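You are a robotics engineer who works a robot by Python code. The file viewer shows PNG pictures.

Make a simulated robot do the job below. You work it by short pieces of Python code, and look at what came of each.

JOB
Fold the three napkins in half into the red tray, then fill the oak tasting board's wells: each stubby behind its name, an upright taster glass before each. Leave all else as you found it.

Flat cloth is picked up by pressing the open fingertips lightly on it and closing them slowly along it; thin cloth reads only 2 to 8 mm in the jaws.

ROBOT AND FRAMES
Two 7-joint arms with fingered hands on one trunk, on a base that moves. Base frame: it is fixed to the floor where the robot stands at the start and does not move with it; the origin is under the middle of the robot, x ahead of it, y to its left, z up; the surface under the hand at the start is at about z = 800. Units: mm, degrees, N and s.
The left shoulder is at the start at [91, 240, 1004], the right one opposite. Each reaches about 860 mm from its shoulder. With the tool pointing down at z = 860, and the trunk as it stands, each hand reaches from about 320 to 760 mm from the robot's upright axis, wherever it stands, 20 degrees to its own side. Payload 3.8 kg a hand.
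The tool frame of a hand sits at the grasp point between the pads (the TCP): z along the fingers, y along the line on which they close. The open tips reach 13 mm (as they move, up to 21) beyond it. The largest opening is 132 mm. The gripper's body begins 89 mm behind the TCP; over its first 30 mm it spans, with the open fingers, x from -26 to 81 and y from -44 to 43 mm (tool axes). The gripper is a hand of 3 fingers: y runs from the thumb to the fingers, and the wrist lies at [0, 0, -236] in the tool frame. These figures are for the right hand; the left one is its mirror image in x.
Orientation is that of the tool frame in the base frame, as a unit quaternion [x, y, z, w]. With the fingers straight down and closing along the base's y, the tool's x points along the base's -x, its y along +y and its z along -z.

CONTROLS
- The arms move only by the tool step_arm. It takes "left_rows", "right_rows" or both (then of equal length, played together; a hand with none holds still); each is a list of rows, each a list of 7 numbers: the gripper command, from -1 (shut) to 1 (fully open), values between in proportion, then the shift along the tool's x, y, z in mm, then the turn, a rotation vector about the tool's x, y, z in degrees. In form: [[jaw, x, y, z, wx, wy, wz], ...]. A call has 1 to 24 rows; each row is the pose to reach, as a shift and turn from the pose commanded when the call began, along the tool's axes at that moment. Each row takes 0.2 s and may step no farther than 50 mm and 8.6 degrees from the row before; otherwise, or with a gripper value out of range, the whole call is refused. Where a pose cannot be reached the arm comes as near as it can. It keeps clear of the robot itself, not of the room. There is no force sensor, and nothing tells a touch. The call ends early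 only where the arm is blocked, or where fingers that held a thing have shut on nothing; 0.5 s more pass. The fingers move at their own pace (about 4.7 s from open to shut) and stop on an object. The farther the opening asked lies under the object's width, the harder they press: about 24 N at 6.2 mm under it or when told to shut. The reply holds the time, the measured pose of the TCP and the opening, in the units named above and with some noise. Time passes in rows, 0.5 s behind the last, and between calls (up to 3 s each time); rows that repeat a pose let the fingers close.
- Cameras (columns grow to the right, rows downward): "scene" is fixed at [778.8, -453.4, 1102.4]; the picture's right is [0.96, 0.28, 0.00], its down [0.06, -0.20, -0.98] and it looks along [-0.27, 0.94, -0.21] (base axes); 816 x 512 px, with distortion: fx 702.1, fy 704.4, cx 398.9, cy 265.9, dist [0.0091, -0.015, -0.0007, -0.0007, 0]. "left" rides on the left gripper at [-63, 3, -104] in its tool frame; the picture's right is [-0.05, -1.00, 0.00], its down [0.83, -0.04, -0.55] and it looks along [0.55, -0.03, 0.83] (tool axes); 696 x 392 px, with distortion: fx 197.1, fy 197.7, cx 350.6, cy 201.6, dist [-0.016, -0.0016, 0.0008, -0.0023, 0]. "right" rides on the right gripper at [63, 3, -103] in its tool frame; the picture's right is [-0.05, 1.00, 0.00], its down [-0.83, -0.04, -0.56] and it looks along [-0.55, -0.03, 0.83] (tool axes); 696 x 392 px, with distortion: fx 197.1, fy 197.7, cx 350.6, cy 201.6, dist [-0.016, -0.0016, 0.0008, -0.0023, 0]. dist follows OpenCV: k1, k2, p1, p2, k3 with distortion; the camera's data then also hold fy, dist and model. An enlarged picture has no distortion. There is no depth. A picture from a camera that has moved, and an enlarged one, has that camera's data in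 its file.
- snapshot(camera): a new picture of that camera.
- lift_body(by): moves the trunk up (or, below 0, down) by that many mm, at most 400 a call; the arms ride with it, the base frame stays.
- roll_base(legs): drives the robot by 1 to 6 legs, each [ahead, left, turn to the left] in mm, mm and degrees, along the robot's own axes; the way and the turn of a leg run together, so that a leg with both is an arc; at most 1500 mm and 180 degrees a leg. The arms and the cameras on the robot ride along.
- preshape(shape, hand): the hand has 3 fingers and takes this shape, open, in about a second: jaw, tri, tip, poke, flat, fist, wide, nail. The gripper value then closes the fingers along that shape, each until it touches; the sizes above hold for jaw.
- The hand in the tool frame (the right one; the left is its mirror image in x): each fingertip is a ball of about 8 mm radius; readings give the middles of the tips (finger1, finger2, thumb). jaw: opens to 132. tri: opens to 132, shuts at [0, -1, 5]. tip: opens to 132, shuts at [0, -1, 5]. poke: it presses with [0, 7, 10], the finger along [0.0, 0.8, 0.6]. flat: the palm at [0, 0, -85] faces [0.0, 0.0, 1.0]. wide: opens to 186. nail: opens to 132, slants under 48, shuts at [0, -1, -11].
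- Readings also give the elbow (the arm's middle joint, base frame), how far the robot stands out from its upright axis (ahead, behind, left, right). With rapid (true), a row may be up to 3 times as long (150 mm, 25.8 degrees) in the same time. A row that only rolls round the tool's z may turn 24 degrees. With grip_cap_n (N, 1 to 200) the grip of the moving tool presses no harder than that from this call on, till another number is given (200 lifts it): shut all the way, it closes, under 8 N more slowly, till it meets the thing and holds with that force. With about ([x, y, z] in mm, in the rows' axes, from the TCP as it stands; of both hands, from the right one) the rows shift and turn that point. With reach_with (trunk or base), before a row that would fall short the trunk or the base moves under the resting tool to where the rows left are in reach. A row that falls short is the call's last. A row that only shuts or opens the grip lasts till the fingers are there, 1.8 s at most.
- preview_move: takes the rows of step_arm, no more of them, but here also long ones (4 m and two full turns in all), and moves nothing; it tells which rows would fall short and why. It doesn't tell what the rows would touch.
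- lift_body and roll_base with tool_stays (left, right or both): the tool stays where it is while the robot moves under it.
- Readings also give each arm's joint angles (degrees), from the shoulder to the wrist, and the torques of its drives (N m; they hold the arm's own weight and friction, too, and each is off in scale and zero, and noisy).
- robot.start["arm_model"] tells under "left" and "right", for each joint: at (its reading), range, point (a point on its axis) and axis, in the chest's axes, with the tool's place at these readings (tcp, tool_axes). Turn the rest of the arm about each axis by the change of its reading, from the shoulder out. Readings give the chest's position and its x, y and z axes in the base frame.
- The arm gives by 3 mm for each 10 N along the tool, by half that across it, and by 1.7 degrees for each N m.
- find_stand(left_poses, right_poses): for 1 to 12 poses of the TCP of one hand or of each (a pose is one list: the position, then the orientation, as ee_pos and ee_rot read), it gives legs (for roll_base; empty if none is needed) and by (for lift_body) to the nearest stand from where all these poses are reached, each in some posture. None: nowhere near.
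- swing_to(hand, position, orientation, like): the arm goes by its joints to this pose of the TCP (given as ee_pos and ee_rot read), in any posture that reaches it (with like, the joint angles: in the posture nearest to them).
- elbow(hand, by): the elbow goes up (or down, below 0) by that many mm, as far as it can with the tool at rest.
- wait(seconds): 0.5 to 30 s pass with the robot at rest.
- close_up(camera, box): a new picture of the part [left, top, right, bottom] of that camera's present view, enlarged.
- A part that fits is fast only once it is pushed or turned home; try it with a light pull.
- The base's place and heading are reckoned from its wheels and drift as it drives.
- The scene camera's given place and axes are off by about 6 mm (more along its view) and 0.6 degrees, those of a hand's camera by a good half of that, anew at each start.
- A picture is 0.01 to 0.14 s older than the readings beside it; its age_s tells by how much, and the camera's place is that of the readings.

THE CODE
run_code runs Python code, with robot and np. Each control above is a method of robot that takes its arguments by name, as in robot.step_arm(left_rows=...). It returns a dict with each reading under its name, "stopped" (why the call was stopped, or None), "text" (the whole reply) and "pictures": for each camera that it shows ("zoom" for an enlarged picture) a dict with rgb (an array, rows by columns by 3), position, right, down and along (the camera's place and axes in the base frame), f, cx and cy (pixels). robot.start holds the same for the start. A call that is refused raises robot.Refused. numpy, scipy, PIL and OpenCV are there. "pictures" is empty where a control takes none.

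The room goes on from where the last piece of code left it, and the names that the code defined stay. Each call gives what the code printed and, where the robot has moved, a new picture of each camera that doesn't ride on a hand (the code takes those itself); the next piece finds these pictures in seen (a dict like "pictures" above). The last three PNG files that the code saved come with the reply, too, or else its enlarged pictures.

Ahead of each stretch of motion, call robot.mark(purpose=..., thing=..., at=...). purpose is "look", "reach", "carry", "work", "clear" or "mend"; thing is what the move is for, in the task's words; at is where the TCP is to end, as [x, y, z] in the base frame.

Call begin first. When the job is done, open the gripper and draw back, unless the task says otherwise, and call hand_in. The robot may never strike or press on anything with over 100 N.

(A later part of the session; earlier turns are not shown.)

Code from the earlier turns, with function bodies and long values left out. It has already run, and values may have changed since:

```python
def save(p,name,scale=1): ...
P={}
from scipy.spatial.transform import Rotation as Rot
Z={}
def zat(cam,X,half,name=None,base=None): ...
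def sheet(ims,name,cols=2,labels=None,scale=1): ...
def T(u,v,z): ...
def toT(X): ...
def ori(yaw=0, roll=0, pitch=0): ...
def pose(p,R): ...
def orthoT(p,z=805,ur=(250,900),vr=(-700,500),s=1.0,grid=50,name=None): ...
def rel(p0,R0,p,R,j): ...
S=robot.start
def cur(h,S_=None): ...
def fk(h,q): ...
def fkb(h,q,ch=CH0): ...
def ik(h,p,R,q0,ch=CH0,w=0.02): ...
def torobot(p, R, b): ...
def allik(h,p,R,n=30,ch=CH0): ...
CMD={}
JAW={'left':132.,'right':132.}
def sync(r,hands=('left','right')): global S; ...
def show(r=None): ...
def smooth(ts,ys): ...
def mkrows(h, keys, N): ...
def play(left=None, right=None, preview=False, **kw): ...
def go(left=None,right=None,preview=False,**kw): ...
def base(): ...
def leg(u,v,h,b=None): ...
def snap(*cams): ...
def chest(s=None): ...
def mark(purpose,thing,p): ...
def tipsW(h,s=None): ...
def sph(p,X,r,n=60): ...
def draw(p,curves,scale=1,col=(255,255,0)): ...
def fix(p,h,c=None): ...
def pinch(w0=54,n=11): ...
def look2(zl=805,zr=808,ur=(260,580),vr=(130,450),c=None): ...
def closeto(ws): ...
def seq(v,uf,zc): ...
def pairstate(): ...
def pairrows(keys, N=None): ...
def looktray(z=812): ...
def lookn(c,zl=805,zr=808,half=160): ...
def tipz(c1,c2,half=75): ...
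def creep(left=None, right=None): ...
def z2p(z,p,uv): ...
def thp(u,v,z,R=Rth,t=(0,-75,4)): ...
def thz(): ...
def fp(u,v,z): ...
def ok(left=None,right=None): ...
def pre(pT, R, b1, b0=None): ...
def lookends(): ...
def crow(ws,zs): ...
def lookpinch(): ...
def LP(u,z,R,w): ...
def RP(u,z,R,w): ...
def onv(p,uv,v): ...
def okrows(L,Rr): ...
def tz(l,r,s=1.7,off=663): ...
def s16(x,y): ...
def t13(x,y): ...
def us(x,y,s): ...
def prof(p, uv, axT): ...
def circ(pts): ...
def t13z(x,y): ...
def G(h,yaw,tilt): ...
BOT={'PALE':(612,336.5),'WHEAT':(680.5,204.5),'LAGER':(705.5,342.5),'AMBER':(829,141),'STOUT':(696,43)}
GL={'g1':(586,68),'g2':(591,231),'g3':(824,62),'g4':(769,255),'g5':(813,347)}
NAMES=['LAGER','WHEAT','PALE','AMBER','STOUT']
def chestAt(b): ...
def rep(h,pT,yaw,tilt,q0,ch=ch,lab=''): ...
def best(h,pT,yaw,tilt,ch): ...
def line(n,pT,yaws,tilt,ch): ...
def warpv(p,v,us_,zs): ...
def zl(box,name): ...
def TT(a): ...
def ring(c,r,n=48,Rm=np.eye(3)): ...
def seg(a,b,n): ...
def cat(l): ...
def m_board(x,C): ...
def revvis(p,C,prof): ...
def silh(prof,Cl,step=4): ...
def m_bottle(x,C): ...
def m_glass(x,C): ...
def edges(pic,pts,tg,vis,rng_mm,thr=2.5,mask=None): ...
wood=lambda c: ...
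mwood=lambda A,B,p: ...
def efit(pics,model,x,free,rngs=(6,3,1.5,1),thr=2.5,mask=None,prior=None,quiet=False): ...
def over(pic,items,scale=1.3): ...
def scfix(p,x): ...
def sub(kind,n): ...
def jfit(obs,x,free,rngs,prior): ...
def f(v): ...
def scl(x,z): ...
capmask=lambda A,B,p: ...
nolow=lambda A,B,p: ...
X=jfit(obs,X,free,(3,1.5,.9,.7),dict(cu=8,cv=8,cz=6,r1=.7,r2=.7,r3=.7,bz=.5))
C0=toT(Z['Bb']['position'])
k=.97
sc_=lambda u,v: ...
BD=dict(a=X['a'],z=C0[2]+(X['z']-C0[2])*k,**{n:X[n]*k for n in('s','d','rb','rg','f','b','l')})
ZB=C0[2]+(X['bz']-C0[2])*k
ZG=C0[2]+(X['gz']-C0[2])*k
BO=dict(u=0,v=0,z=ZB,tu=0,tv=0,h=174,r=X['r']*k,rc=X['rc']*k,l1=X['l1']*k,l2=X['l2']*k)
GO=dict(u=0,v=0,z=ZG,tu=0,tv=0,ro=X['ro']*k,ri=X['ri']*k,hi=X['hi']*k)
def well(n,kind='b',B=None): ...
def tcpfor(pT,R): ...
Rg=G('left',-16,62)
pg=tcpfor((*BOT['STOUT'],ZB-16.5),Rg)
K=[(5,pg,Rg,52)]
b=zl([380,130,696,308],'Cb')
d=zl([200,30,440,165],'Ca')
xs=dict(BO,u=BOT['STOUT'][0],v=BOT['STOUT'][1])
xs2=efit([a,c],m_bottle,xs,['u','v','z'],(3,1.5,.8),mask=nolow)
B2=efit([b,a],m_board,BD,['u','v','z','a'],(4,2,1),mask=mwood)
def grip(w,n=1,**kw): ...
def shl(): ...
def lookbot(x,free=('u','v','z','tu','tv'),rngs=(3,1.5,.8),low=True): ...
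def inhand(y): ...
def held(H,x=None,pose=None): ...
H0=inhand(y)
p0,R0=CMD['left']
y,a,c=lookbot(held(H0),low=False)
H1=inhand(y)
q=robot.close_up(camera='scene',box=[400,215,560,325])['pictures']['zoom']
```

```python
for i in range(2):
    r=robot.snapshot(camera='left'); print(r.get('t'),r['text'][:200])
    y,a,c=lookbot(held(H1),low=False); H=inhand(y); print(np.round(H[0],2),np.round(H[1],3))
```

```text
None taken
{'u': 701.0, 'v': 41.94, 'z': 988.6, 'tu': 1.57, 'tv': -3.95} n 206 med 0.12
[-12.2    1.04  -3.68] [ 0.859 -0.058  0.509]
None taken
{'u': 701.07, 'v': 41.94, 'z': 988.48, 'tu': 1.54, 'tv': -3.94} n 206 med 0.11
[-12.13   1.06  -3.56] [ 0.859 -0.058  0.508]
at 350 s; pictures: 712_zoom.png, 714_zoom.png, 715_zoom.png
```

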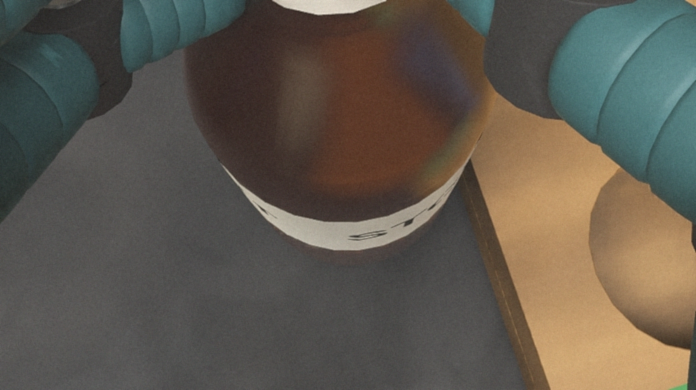

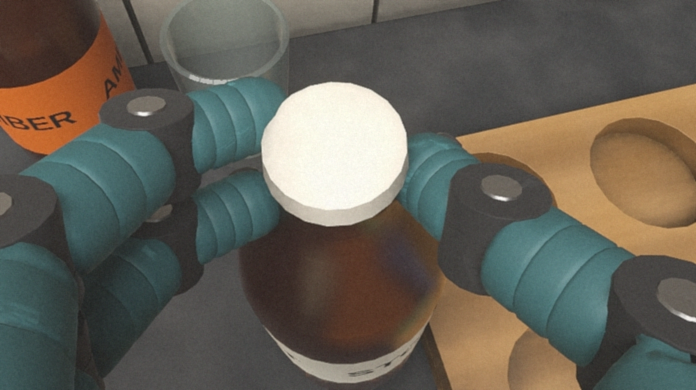

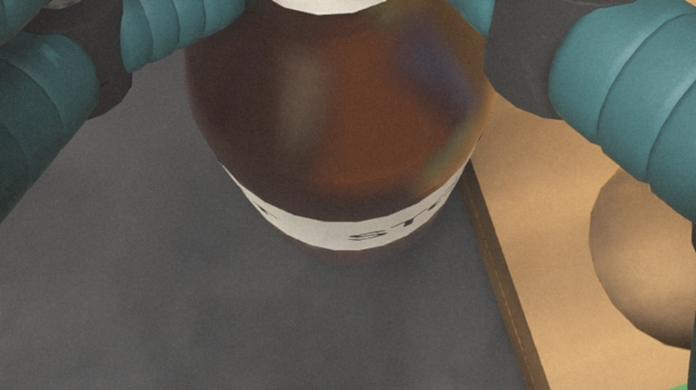

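```python
r=robot.wait(seconds=2); S=r; shl()
y,a,c=lookbot(held(H1),low=False); H=inhand(y); print(np.round(H[0],2),np.round(H[1],3))
sheet([over(a,[(m_bottle,y)]),over(c,[(m_bottle,y)])],'a.png',2)
```

```text
t 351.6 None T [698.2  41.3 976. ] dcmd [-0.   0.3  0.2] drot [ 0.   0.  -0.1] w 25.2 q [123, 83, -79, 125, -136, 62, -12] elbow [ 399.  382. 1099.] 
   tips [[-11.4, 18.9, 5.8], [11.4, 21.2, 4.9], [0.1, -19.1, 2.7]] tq [14.15, 4.57, 6.54, -3.31, -2.03, -0.32, -0.05]
{'u': 700.95, 'v': 41.69, 'z': 988.42, 'tu': 1.6, 'tv': -3.92} n 206 med 0.12
[-12.18   1.11  -3.56] [ 0.859 -0.059  0.509]
at 352 s; pictures: scene, a.png
```

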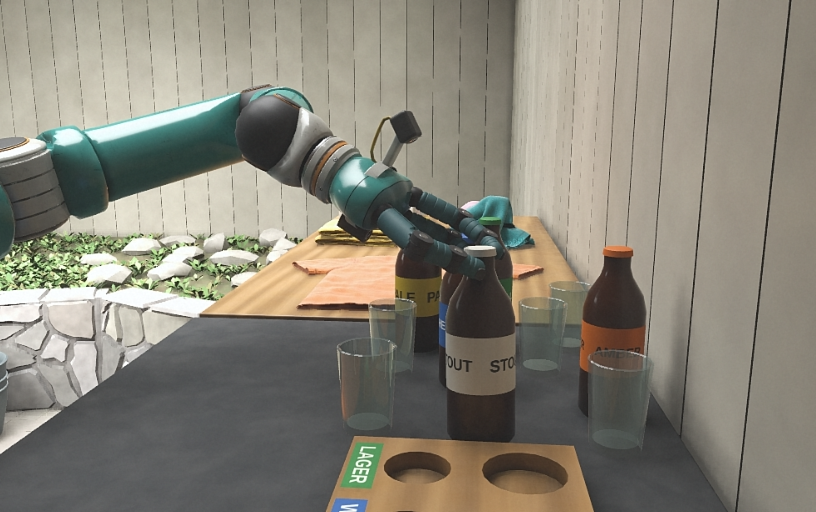

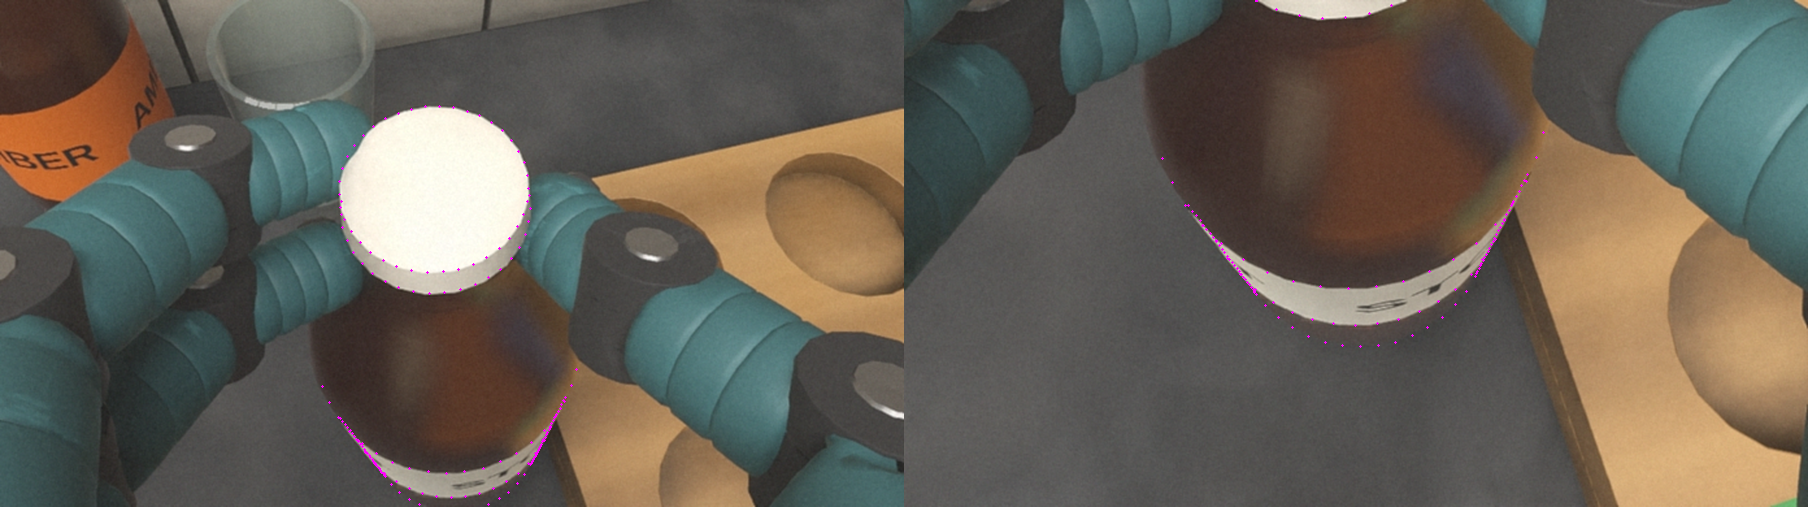

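```python
def poseFor(H,capT,yaw,tilt=62):
    R=G('left',yaw,tilt); a=R.apply(H[1]); w=np.cross(a,[0,0,-1.]); s=np.linalg.norm(w)
    R=Rot.from_rotvec(w/max(s,1e-9)*np.arcsin(s))*R
    return T(*capT)-R.apply(H[0]),R
def lookboard(B,rngs=(5,2.5,1.2,.8),extra=()):
    a=zl([60,150,330,302],'wl'); b=zl([400,100,696,266],'wr'); c=zl([250,230,460,348],'wc'); d=zl([200,270,416,392],'wd')
    pics=[a,b,c,d]
    return efit(pics,m_board,B,['u','v','z','a'],rngs,mask=mwood),pics
def report(y,w):
    h=y['h']; bu=y['u']+h*np.sin(np.radians(y['tu'])); bv=y['v']+h*np.sin(np.radians(y['tv'])); bz=y['z']-h
    print('bottom-well',np.round([bu-w[0],bv-w[1],bz-w[2]],2),'top-well',np.round([y['u']-w[0],y['v']-w[1]],2),'tilt',round(y['tu'],2),round(y['tv'],2))
    return np.array([bu-w[0],bv-w[1],bz-w[2]])
H1=H; w=well('STOUT'); print(w)
k1=poseFor(H1,(702,42,1024),-17); k2=poseFor(H1,(w[0],w[1]+6,1022),-45.5); k3=poseFor(H1,(w[0],w[1],1009),-46)
K=[(4,*k1,None),(18,*k2,None),(21,*k3,None)]
if ok(left=K):
    mark('carry','STOUT stubby',k3[0]); go(left=K); shl()
    snap('left')
    y,a,c=lookbot(held(H1),low=False); H2=inhand(y); print(np.round(H2[0],2),np.round(H2[1],3))
    B2,pics=lookboard(BD); report(y,well('STOUT','b',B2))
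    sheet([over(p,[(m_bottle,y),(m_board,B2)]) for p in [a,c]+pics],'a.png',2)
```

```text
[ 746.29327645 -421.46638883  826.1881817 ]
t 356.4 None T [ 743.1 -418.3  995.1] dcmd [-0.7  1.2 -1.6] drot [0.2 0.1 0.1] w 25.0 q [137, -2, -71, 15, -101, 40, -79] elbow [ 399.  -57. 1074.] 
   tips [[-11.3, 19.3, 3.9], [12.8, 20.2, 4.8], [0.1, -19.1, 2.7]] tq [20.56, 10.12, 1.66, -0.39, -0.36, -1.58, -0.04]
{'u': 745.52, 'v': -420.04, 'z': 1007.4, 'tu': 0.72, 'tv': -1.61} n 205 med 0.1
[-12.     1.24  -3.78] [ 0.841 -0.072  0.536]
{'u': 739.57, 'v': -54.57, 'z': 829.56, 'a': 1.07} n 262 med 0.21
bottom-well [ 1.28 -3.32  3.84] top-well [-0.9   1.58] tilt 0.72 -1.61
at 356 s; pictures: scene, a.png
```

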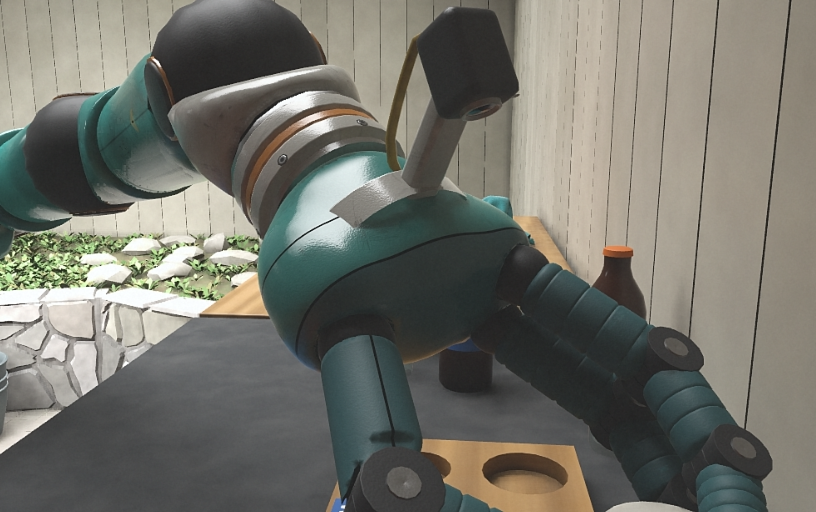

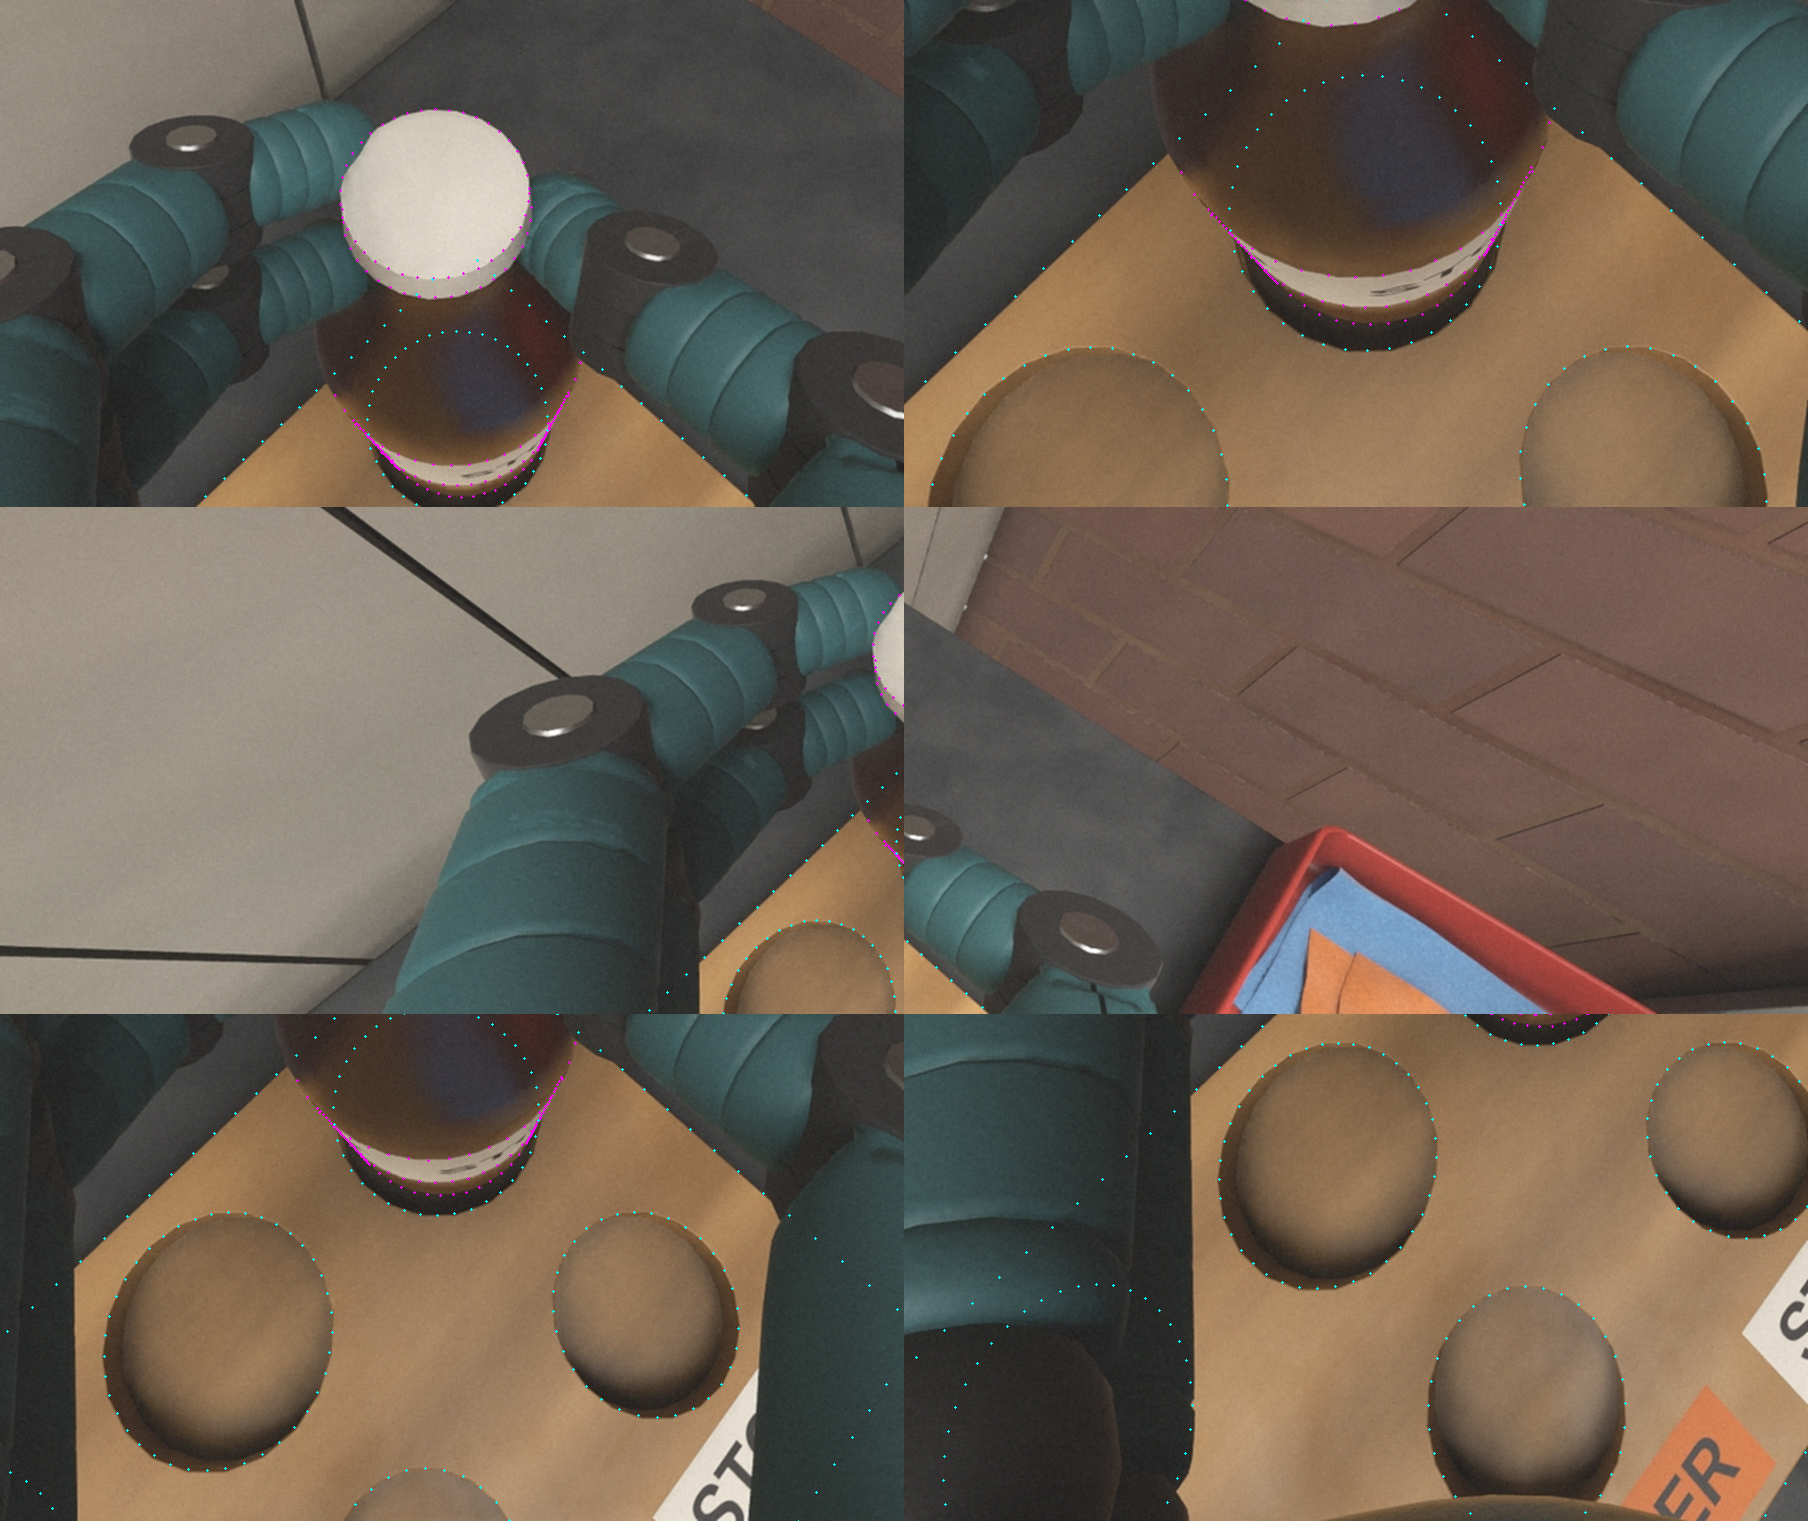

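```python
def lookwell(n,H,B,name='a.png'):
    y,a,c=lookbot(held(H),low=False)
    c2=zl([250,230,460,348],'wc'); d=zl([200,270,416,392],'wd')
    B2=efit([c,c2,d],m_board,B,['u','v','z','a'],(4,2,1.2,.8),mask=mwood)
    e=report(y,well(n,'b',B2)); Hn=inhand(y); print('inhand',np.round(Hn[0],2),np.round(Hn[1],3))
    z=zl([290,240,410,308],'we')
    sheet([over(p,[(m_bottle,y),(m_board,B2)]) for p in [a,c2]]+[over(z,[(m_bottle,y),(m_board,B2)]),over(z,[])],name,2)
    return e,y,Hn,B2
def shift(d,n=2,w=None,**kw):
    return go(left=[(n,CMD['left'][0]+TT(np.array(d,float))[0],None,w)],**kw)
mark('carry','STOUT stubby',CMD['left'][0]+T(-1.3,3.3,-20))
shift((-1.5,3.3,-.5),2); shl()
e,y,H2,B2=lookwell('STOUT',H2,B2)
```

```text
t 357.9 None T [ 742.7 -416.3  997.2] dcmd [ 0.3 -0.1  1. ] drot [0.2 0.1 0.1] w 25.0 q [137, 0, -73, 20, -103, 40, -75] elbow [ 408.  -46. 1075.] 
   tips [[-11.3, 19.3, 3.9], [12.8, 20.2, 4.8], [0.1, -19.1, 2.7]] tq [21.42, 9.06, 2.3, -1.28, -0.37, -1.46, -0.09]
{'u': 745.0, 'v': -418.03, 'z': 1009.24, 'tu': 0.6, 'tv': -1.54} n 202 med 0.1
{'u': 739.44, 'v': -54.59, 'z': 829.82, 'a': 1.07} n 306 med 0.18
bottom-well [ 0.51 -1.07  5.42] top-well [-1.3   3.61] tilt 0.6 -1.54
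inhand [-11.76   1.2   -3.68] [ 0.842 -0.072  0.534]
at 358 s; pictures: scene, a.png
```

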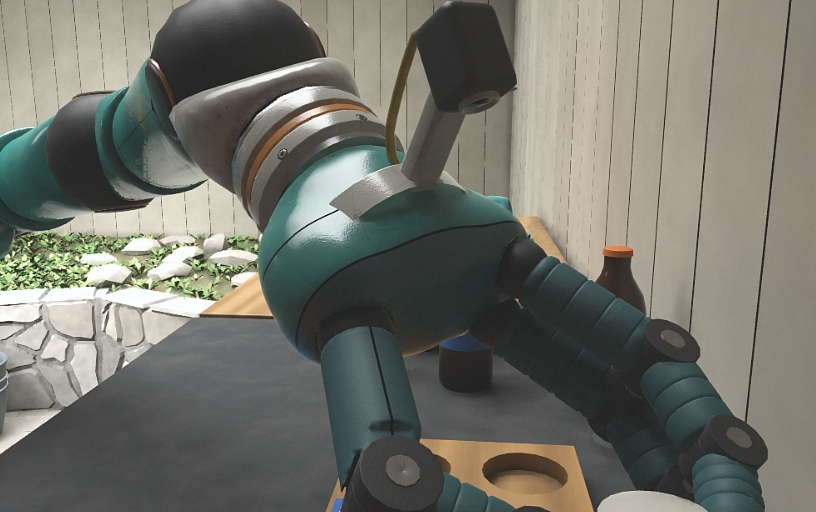

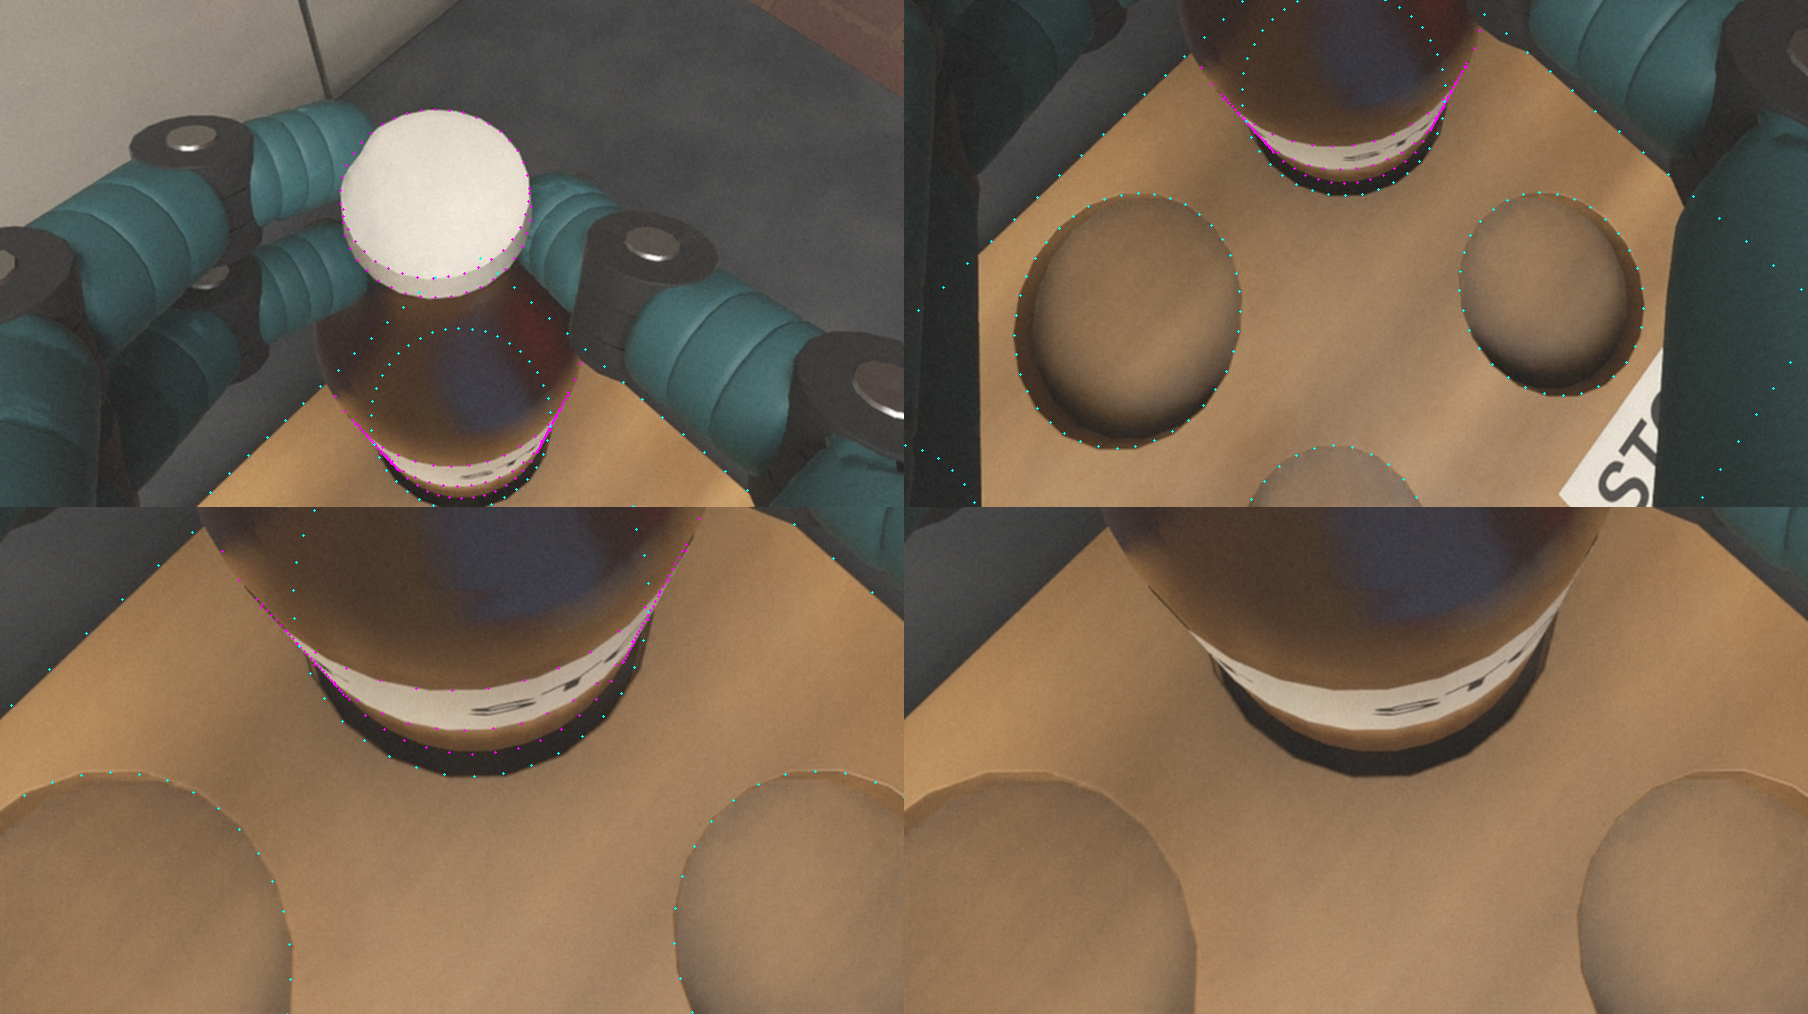

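```python
shift((-.3,.7,-9),3); shl()
e,y,H3,B2=lookwell('STOUT',H2,B2)
```

```text
t 358.8 None T [ 741.8 -415.7  987.4] dcmd [-0.3 -0.3  0.2] drot [ 0.2  0.1 -0.1] w 25.0 q [136, 2, -74, 25, -105, 40, -71] elbow [ 417.  -37. 1072.] 
   tips [[-11.3, 19.3, 3.9], [12.8, 20.2, 4.8], [0.1, -19.1, 2.7]] tq [21.05, 10.08, 2.36, -0.7, -0.63, -1.58, 0.04]
{'u': 744.15, 'v': -417.39, 'z': 999.53, 'tu': 0.61, 'tv': -1.54} n 205 med 0.11
{'u': 739.7, 'v': -54.71, 'z': 829.53, 'a': 1.07} n 289 med 0.19
bottom-well [-0.55 -0.32 -4.01] top-well [-2.41  4.37] tilt 0.61 -1.54
inhand [-11.83   1.3   -3.73] [ 0.842 -0.071  0.534]
at 359 s; pictures: scene, a.png
```

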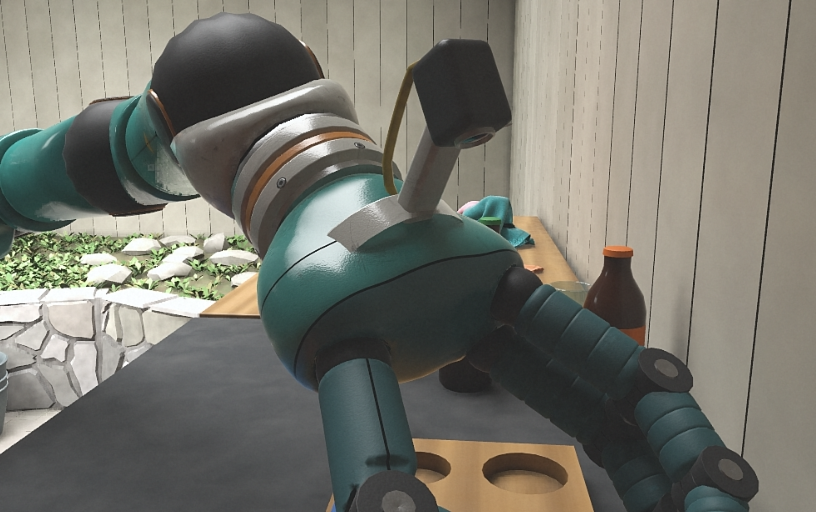

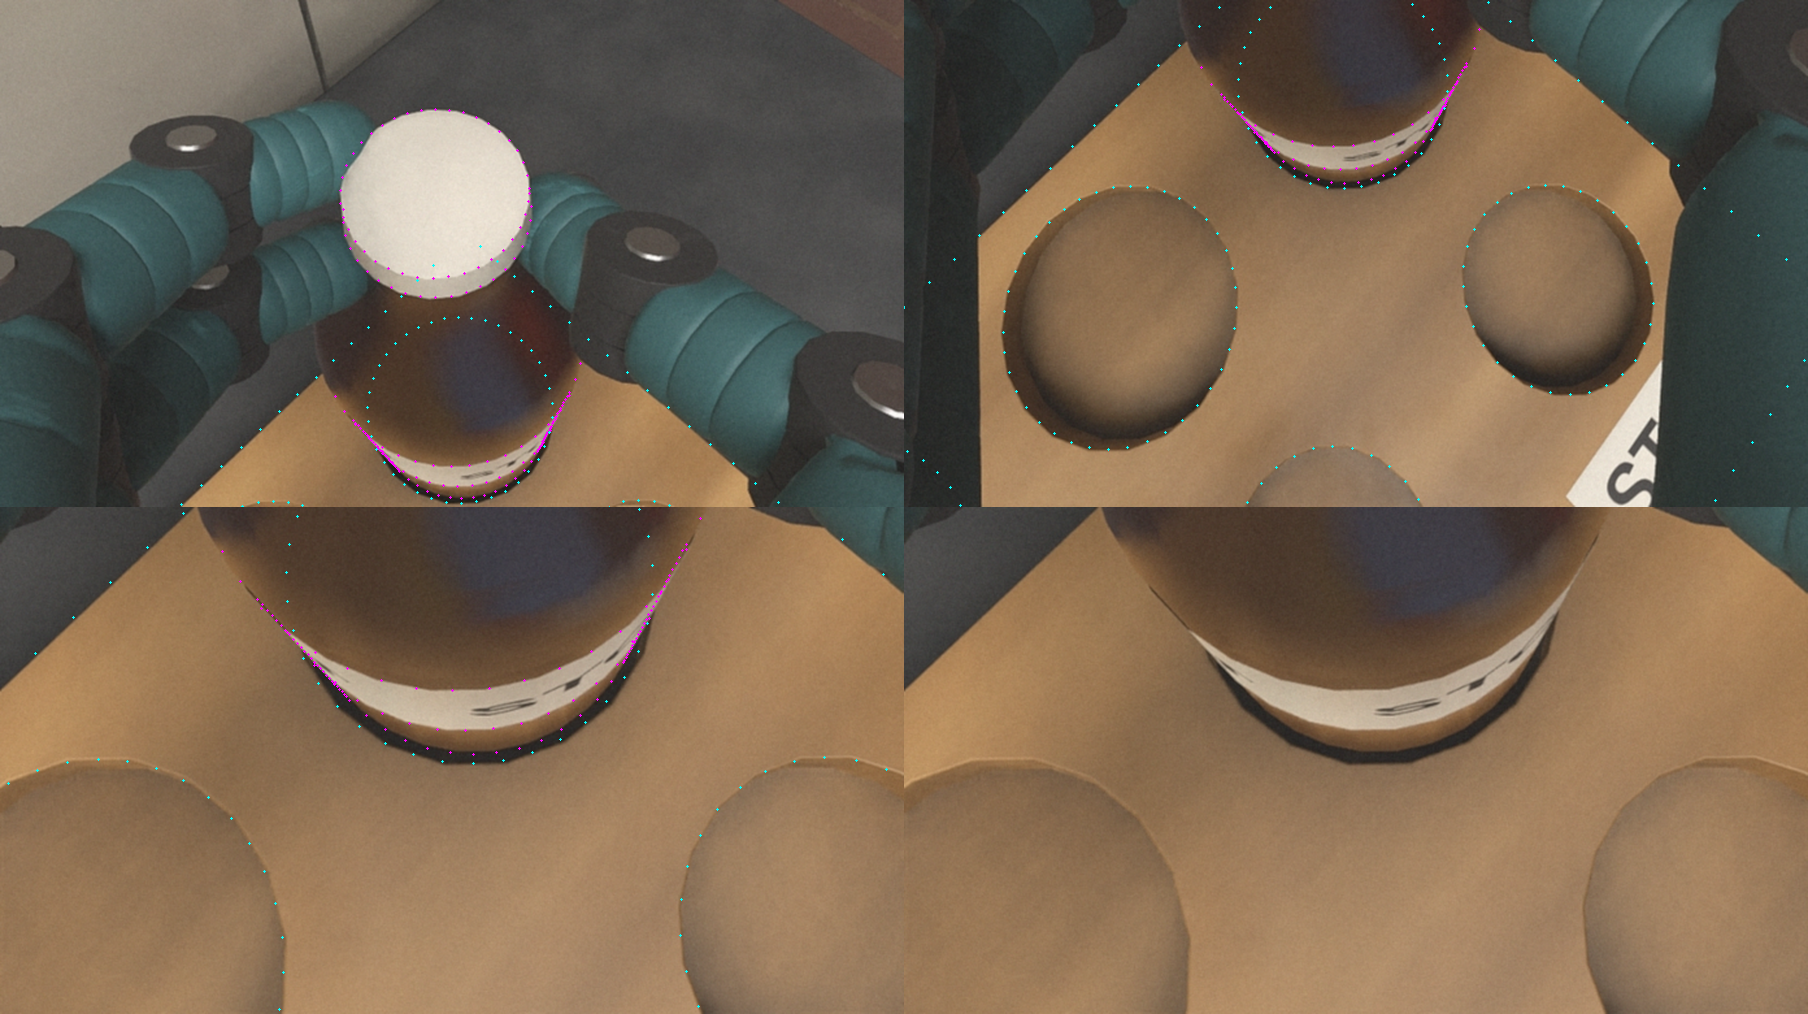

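```python
shift((1.2,-1.6,-15),4); shl()
e,y,H4,B2=lookwell('STOUT',H3,B2)
```

```text
t 359.9 None T [ 742.6 -417.2  975.6] dcmd [-0.6 -0.1  3.4] drot [ 0.1 -0.2 -0.1] w 24.0 q [134, 2, -75, 24, -105, 39, -70] elbow [ 418.  -38. 1065.] 
   tips [[-12.1, 17.9, 4.2], [12.4, 19.8, 3.9], [0.4, -20.3, 3.5]] tq [16.37, 8.51, 1.77, -0.45, -0.19, -0.19, 0.06]
{'u': 744.74, 'v': -419.74, 'z': 987.77, 'tu': 0.7, 'tv': -1.26} n 208 med 0.13
{'u': 739.59, 'v': -54.74, 'z': 829.75, 'a': 1.07} n 256 med 0.19
bottom-well [  0.42  -1.78 -15.98] top-well [-1.7   2.05] tilt 0.7 -1.26
inhand [-12.15   0.51  -3.35] [ 0.846 -0.068  0.528]
at 360 s; pictures: scene, a.png
```

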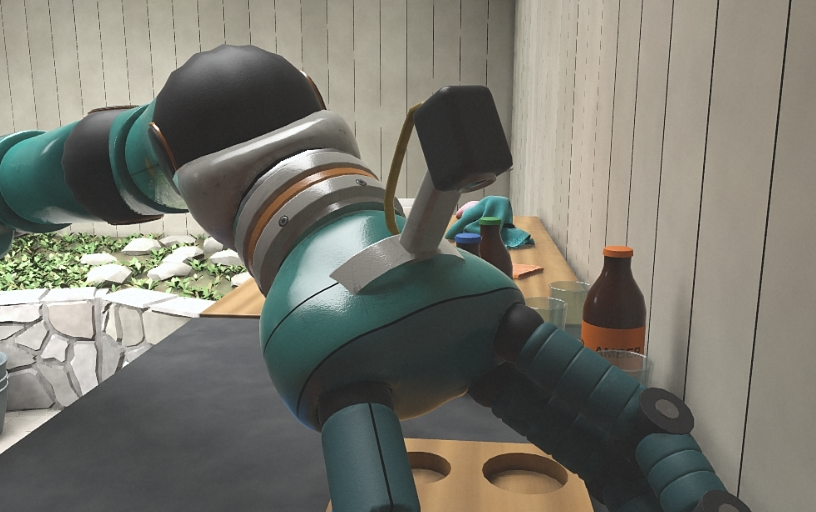

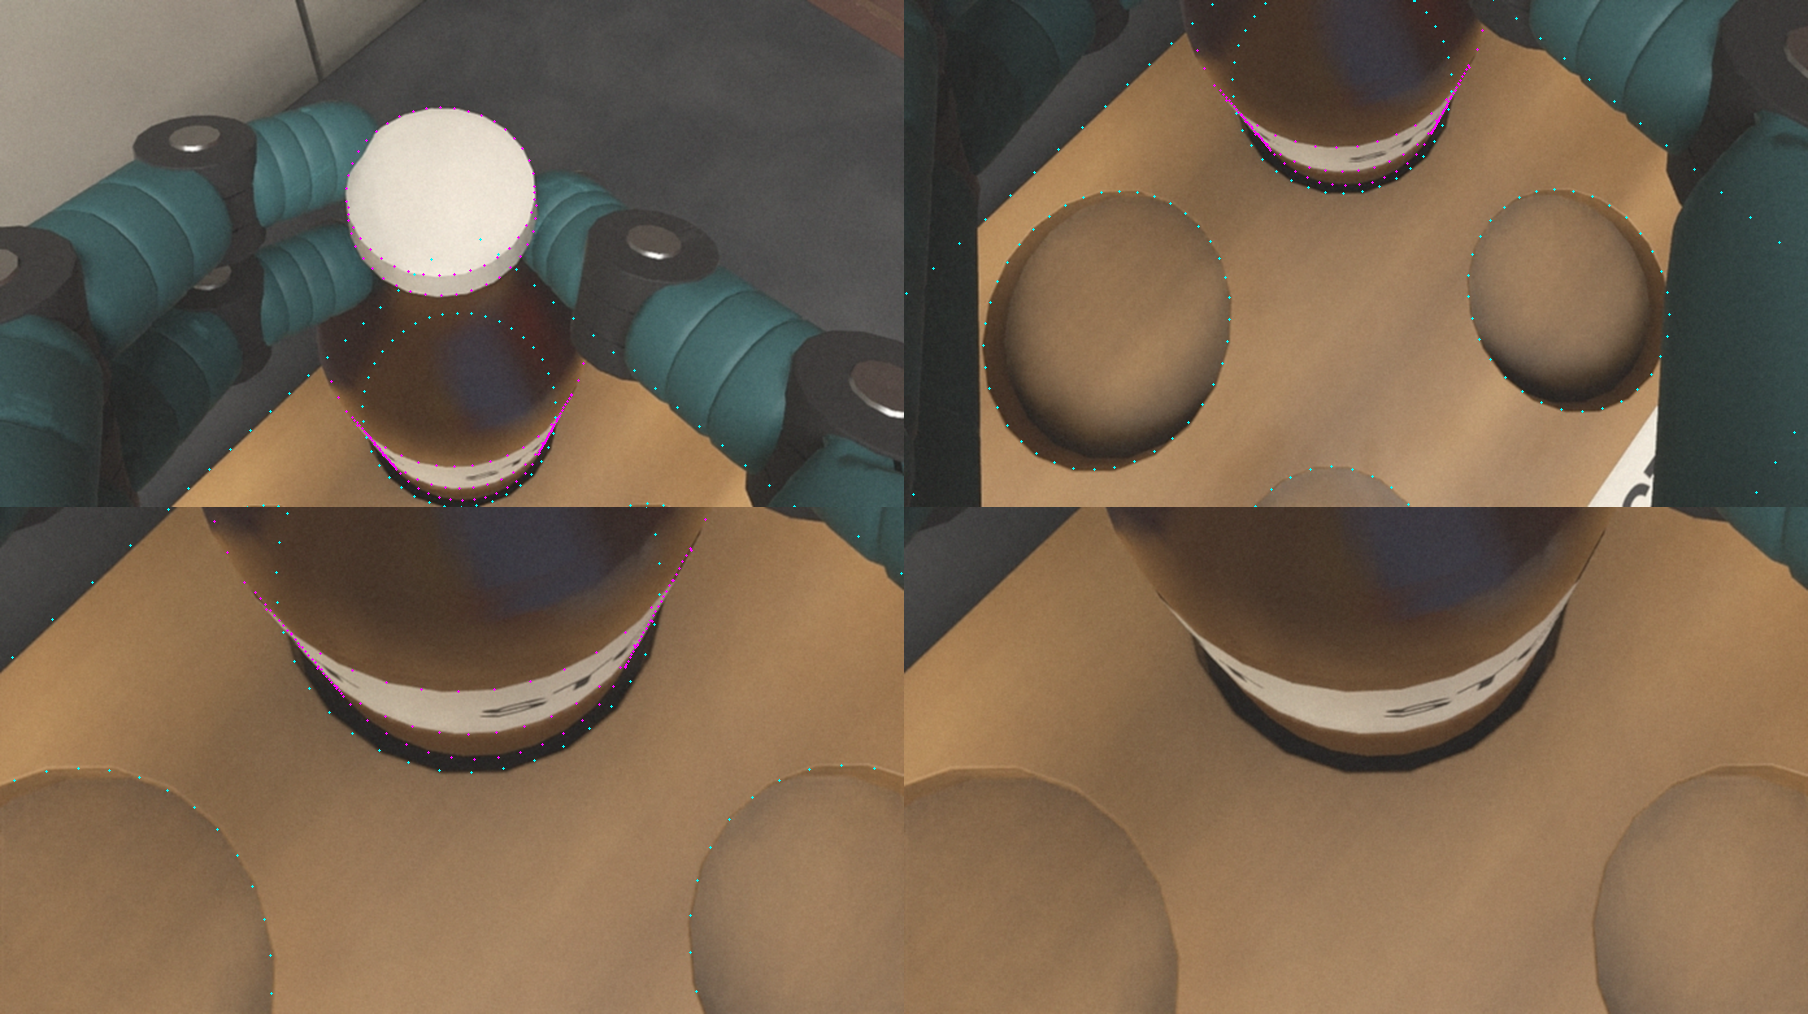

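```python
BW={'STOUT':B2}
def release(w=50,up=3.):
    # ease the press and open
    p,R=CMD['left']; q=p+[0,0,up]
    r=play([(q,R,JAW['left']),(q,R,w)],None); return r
def graspPose(n,yaw,tilt,dz=17.3,xy=None,z=None,roll=3.5):
    xy=BOT[n] if xy is None else xy; z=ZB if z is None else z
    R=G('left',yaw,tilt); f=R.apply([0,0,1]); f[2]=0; f/=np.linalg.norm(f)
    Ra=Rot.from_rotvec(f*np.radians(roll))*R; Rb=Rot.from_rotvec(-f*np.radians(roll))*R
    R=Ra if Ra.inv().apply([0,0,-1])[1]<0 else Rb
    return T(xy[0],xy[1],z-dz)-R.apply([0,.0,4.6]),R
pg,Rg=graspPose('AMBER',12,65); print(np.round(toT(pg),1),np.round(Rg.inv().apply([0,0,-1]),3),np.round(Rg.inv().apply(T(*BOT['AMBER'],ZB)-pg),1))
p0,R0=CMD['left']
K=[(3,T(722,-396,1018),None,54),(15,T(785,120,1012),G('left',10,64),None),(20,pg,Rg,52)]
if ok(left=K):
    mark('clear','STOUT stubby',T(722,-396,1018)); release(); shl()
    y,a,c=lookbot(held(H4),low=False); report(y,well('STOUT','b',B2))
    sheet([over(a,[(m_bottle,y)]),over(c,[(m_bottle,y)])],'a.png',2)
```

```text
[835.5 138.1 958.6] [ 0.905 -0.061  0.422] [-15.6   1.1  -2.7]
t 361.5 None T [ 742.7 -417.2  975.7] dcmd [-0.5 -0.1  0.5] drot [0.2 0.1 0.1] w 50.5 q [135, 1, -75, 23, -105, 39, -71] elbow [ 415.  -40. 1065.] 
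   tips [[-11.8, 33.7, 4.5], [11.9, 32.8, 4.9], [0.3, -34.7, 3.9]] tq [17.89, 8.16, 2.14, -0.42, -0.24, -0.61, -0.02]
{'u': 745.62, 'v': -424.43, 'z': 985.28, 'tu': 0.74, 'tv': 2.09} n 137 med 0.18
bottom-well [  1.43   3.7  -18.47] top-well [-0.82 -2.64] tilt 0.74 2.09
at 362 s; pictures: scene, a.png
```

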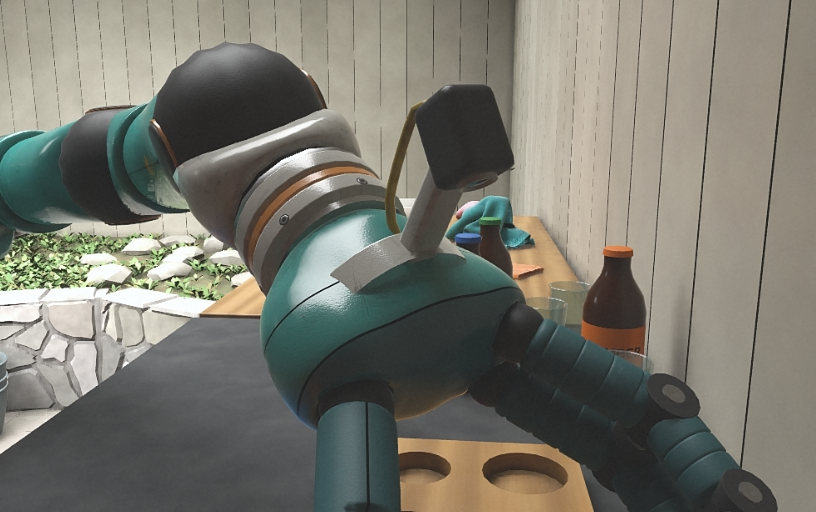

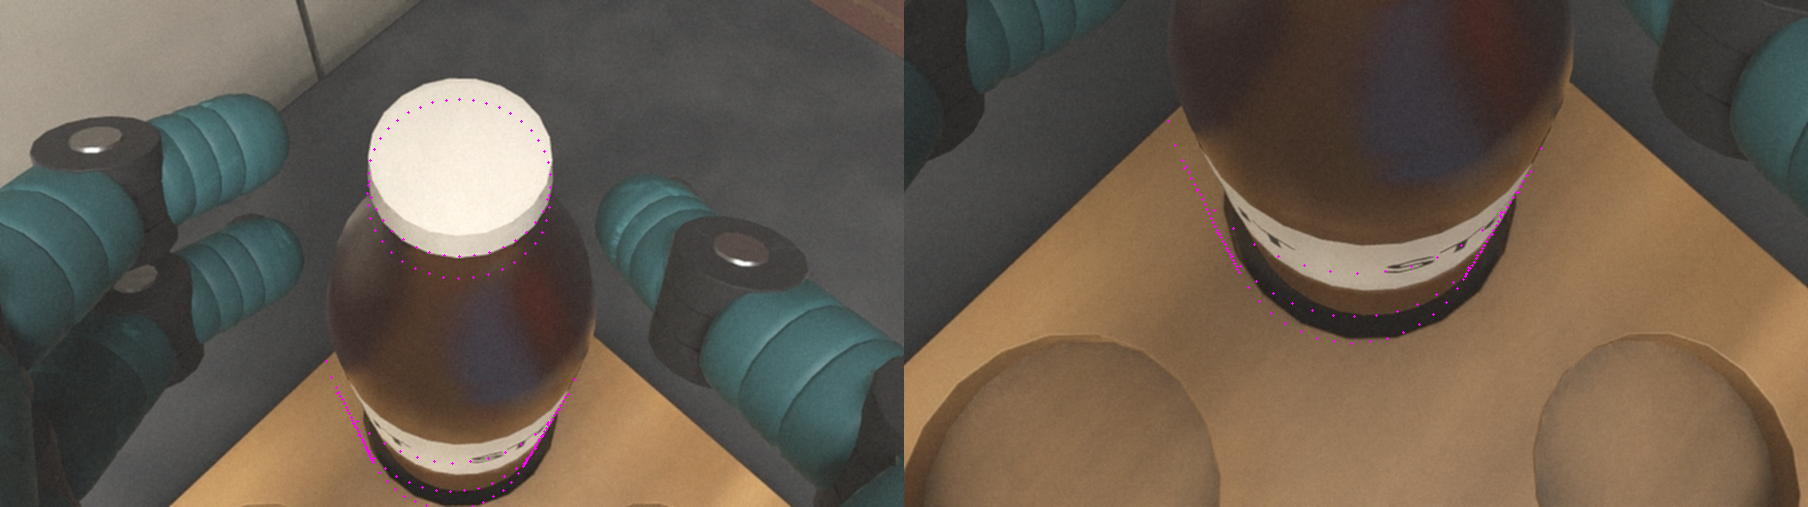

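```python
w=well('STOUT','b',B2)
y,a,c=lookbot(dict(BO,u=w[0]+1,v=w[1]-2,z=986.5),low=False); report(y,w); im0=[over(a,[(m_bottle,y)]),over(c,[(m_bottle,y)])]
if abs(y['tu'])<1.5 and abs(y['tv'])<1.5 and ok(left=K):
    mark('reach','AMBER stubby',pg); go(left=K); shl()
    xa=dict(BO,u=BOT['AMBER'][0],v=BOT['AMBER'][1])
    ya,a,c=lookbot(xa,free=('u','v','z'),rngs=(5,2.5,1.2,.8),low=False); print('inhand',np.round(inhand(ya)[0],1))
    snap('left')
    sheet(im0+[over(a,[(m_bottle,ya)]),over(c,[(m_bottle,ya)]),over(P['left'],[])],'a.png',2)
```

```text
{'u': 747.56, 'v': -426.49, 'z': 987.19, 'tu': 0.35, 'tv': 0.46} n 219 med 0.11
bottom-well [  2.17  -3.3  -16.56] top-well [ 1.12 -4.69] tilt 0.35 0.46
Traceback (most recent call last):
  File "code168", line 4, in <module>
    mark('reach','AMBER stubby',pg); go(left=K); shl()
                                     ~~^^^^^^^^
  File "code13", line 49, in go
    return play(mkrows('left',left,N) if left else None,mkrows('right',right,N) if right else None,preview,**kw)
  File "code13", line 40, in play
    r=robot.step_arm(**args,**kw); LOG.append(r)
Refused: row 7 steps farther than a row can; nothing moved
at 362 s; pictures: scene, 756_zoom.png, 757_zoom.png
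```

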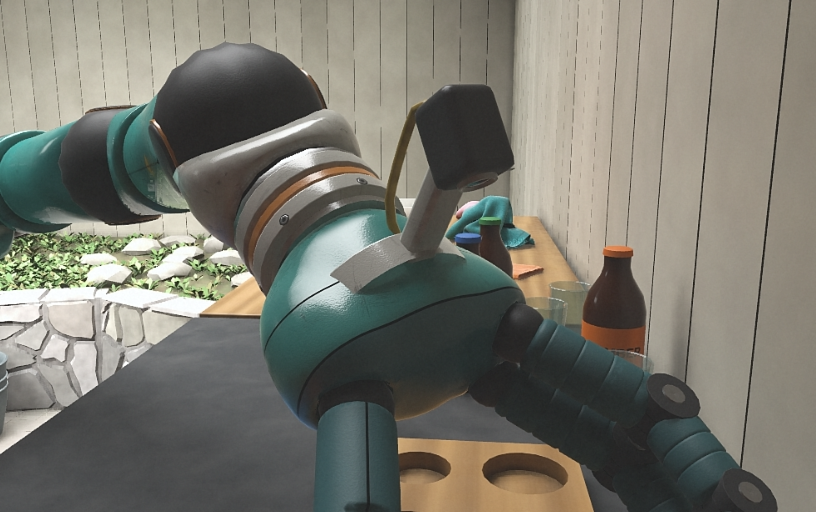

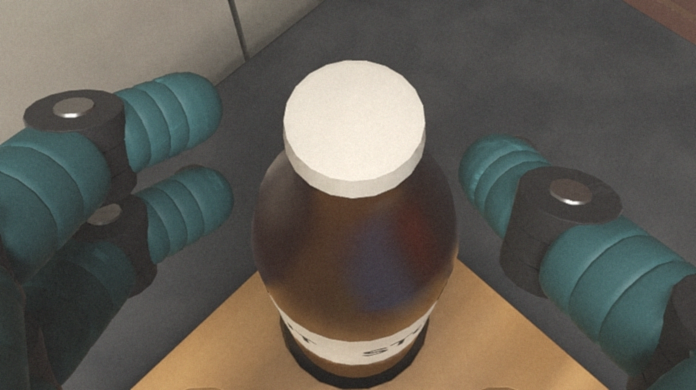

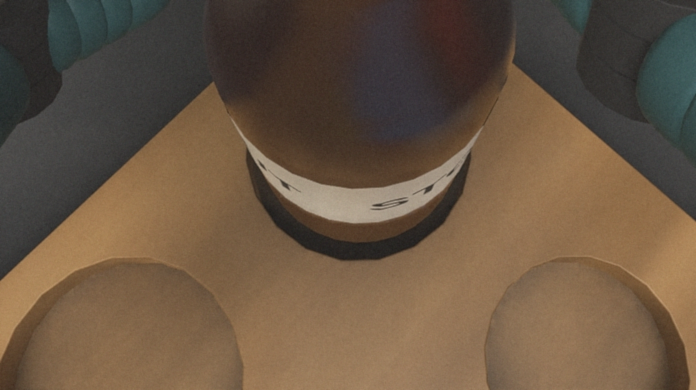

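```python
def steps(K):
    N=int(K[-1][0]); s=mkrows('left',K,N); ps=[CMD['left'][0]]+[x[0] for x in s]; Rs=[CMD['left'][1]]+[x[1] for x in s]
    d=np.diff(np.array(ps),axis=0); acc=np.diff(np.vstack([np.zeros(3),d,np.zeros(3)]),axis=0)
    return round(np.linalg.norm(d,axis=1).max(),1),round(max(np.degrees((a.inv()*b).magnitude()) for a,b in zip(Rs[:-1],Rs[1:])),1),round(np.linalg.norm(acc,axis=1).max()/40,2)
def path(K): return np.round(toT(np.array([x[0] for x in mkrows('left',K,int(K[-1][0]))]))).astype(int).tolist()
c2=zl([250,230,460,348],'wc'); d=zl([200,270,416,392],'wd')
B3=efit([c2,d],m_board,B2,['u','v','z','a'],(2,1.2,.8),mask=mwood); report(y,well('STOUT','b',B3))
K=[(3,T(722,-396,1018),None,54),(19,T(790,122,1010),G('left',10,64),None),(24,pg,Rg,52)]
print(steps(K),path(K))
if steps(K)[0]<49.5 and ok(left=K):
    mark('reach','AMBER stubby',pg); go(left=K); shl()
    xa=dict(BO,u=BOT['AMBER'][0],v=BOT['AMBER'][1])
    ya,a,c=lookbot(xa,free=('u','v','z'),rngs=(5,2.5,1.2,.8),low=False); print('inhand',np.round(inhand(ya)[0],1))
    snap('left')
    sheet(im0+[over(a,[(m_bottle,ya)]),over(c,[(m_bottle,ya)]),over(P['left'],[])],'a.png',2)
```

```text
{'u': 739.73, 'v': -54.65, 'z': 829.84, 'a': 1.07} n 218 med 0.17
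bottom-well [  2.04  -3.39 -16.65] top-well [ 0.99 -4.79] tilt 0.35 0.46
(np.float64(45.0), np.float64(5.1), np.float64(0.33)) [[738, -414, 986], [728, -406, 1007], [722, -396, 1018], [722, -382, 1018], [724, -359, 1018], [725, -331, 1018], [728, -296, 1018], [731, -258, 1017], [735, -216, 1017], [739, -172, 1017], [744, -127, 1016], [749, -83, 1016], [754, -40, 1015], [760, 1, 1015], [765, 37, 1014], [771, 69, 1013], [778, 94, 1012], [784, 112, 1011], [790, 122, 1010], [799, 127, 1004], [810, 131, 991], [822, 135, 976], [832, 137, 964], [835, 138, 959]]
t 366.8 None T [834.8 137.5 959.2] dcmd [-0.6 -0.6  0.6] drot [-0.1 -0.1  0.1] w 53.0 q [126, 69, -90, 94, -144, 70, -4] elbow [ 445.  321. 1094.] 
   tips [[-12.1, 33.8, 6.0], [12.1, 35.1, 5.0], [-0.2, -35.6, 3.7]] tq [15.16, 4.58, 5.05, -2.4, -0.91, -0.03, 0.03]
{'u': 837.38, 'v': 139.39, 'z': 974.49} n 201 med 0.22
inhand [-15.    2.2  -3.8]
at 367 s; pictures: scene, a.png
```

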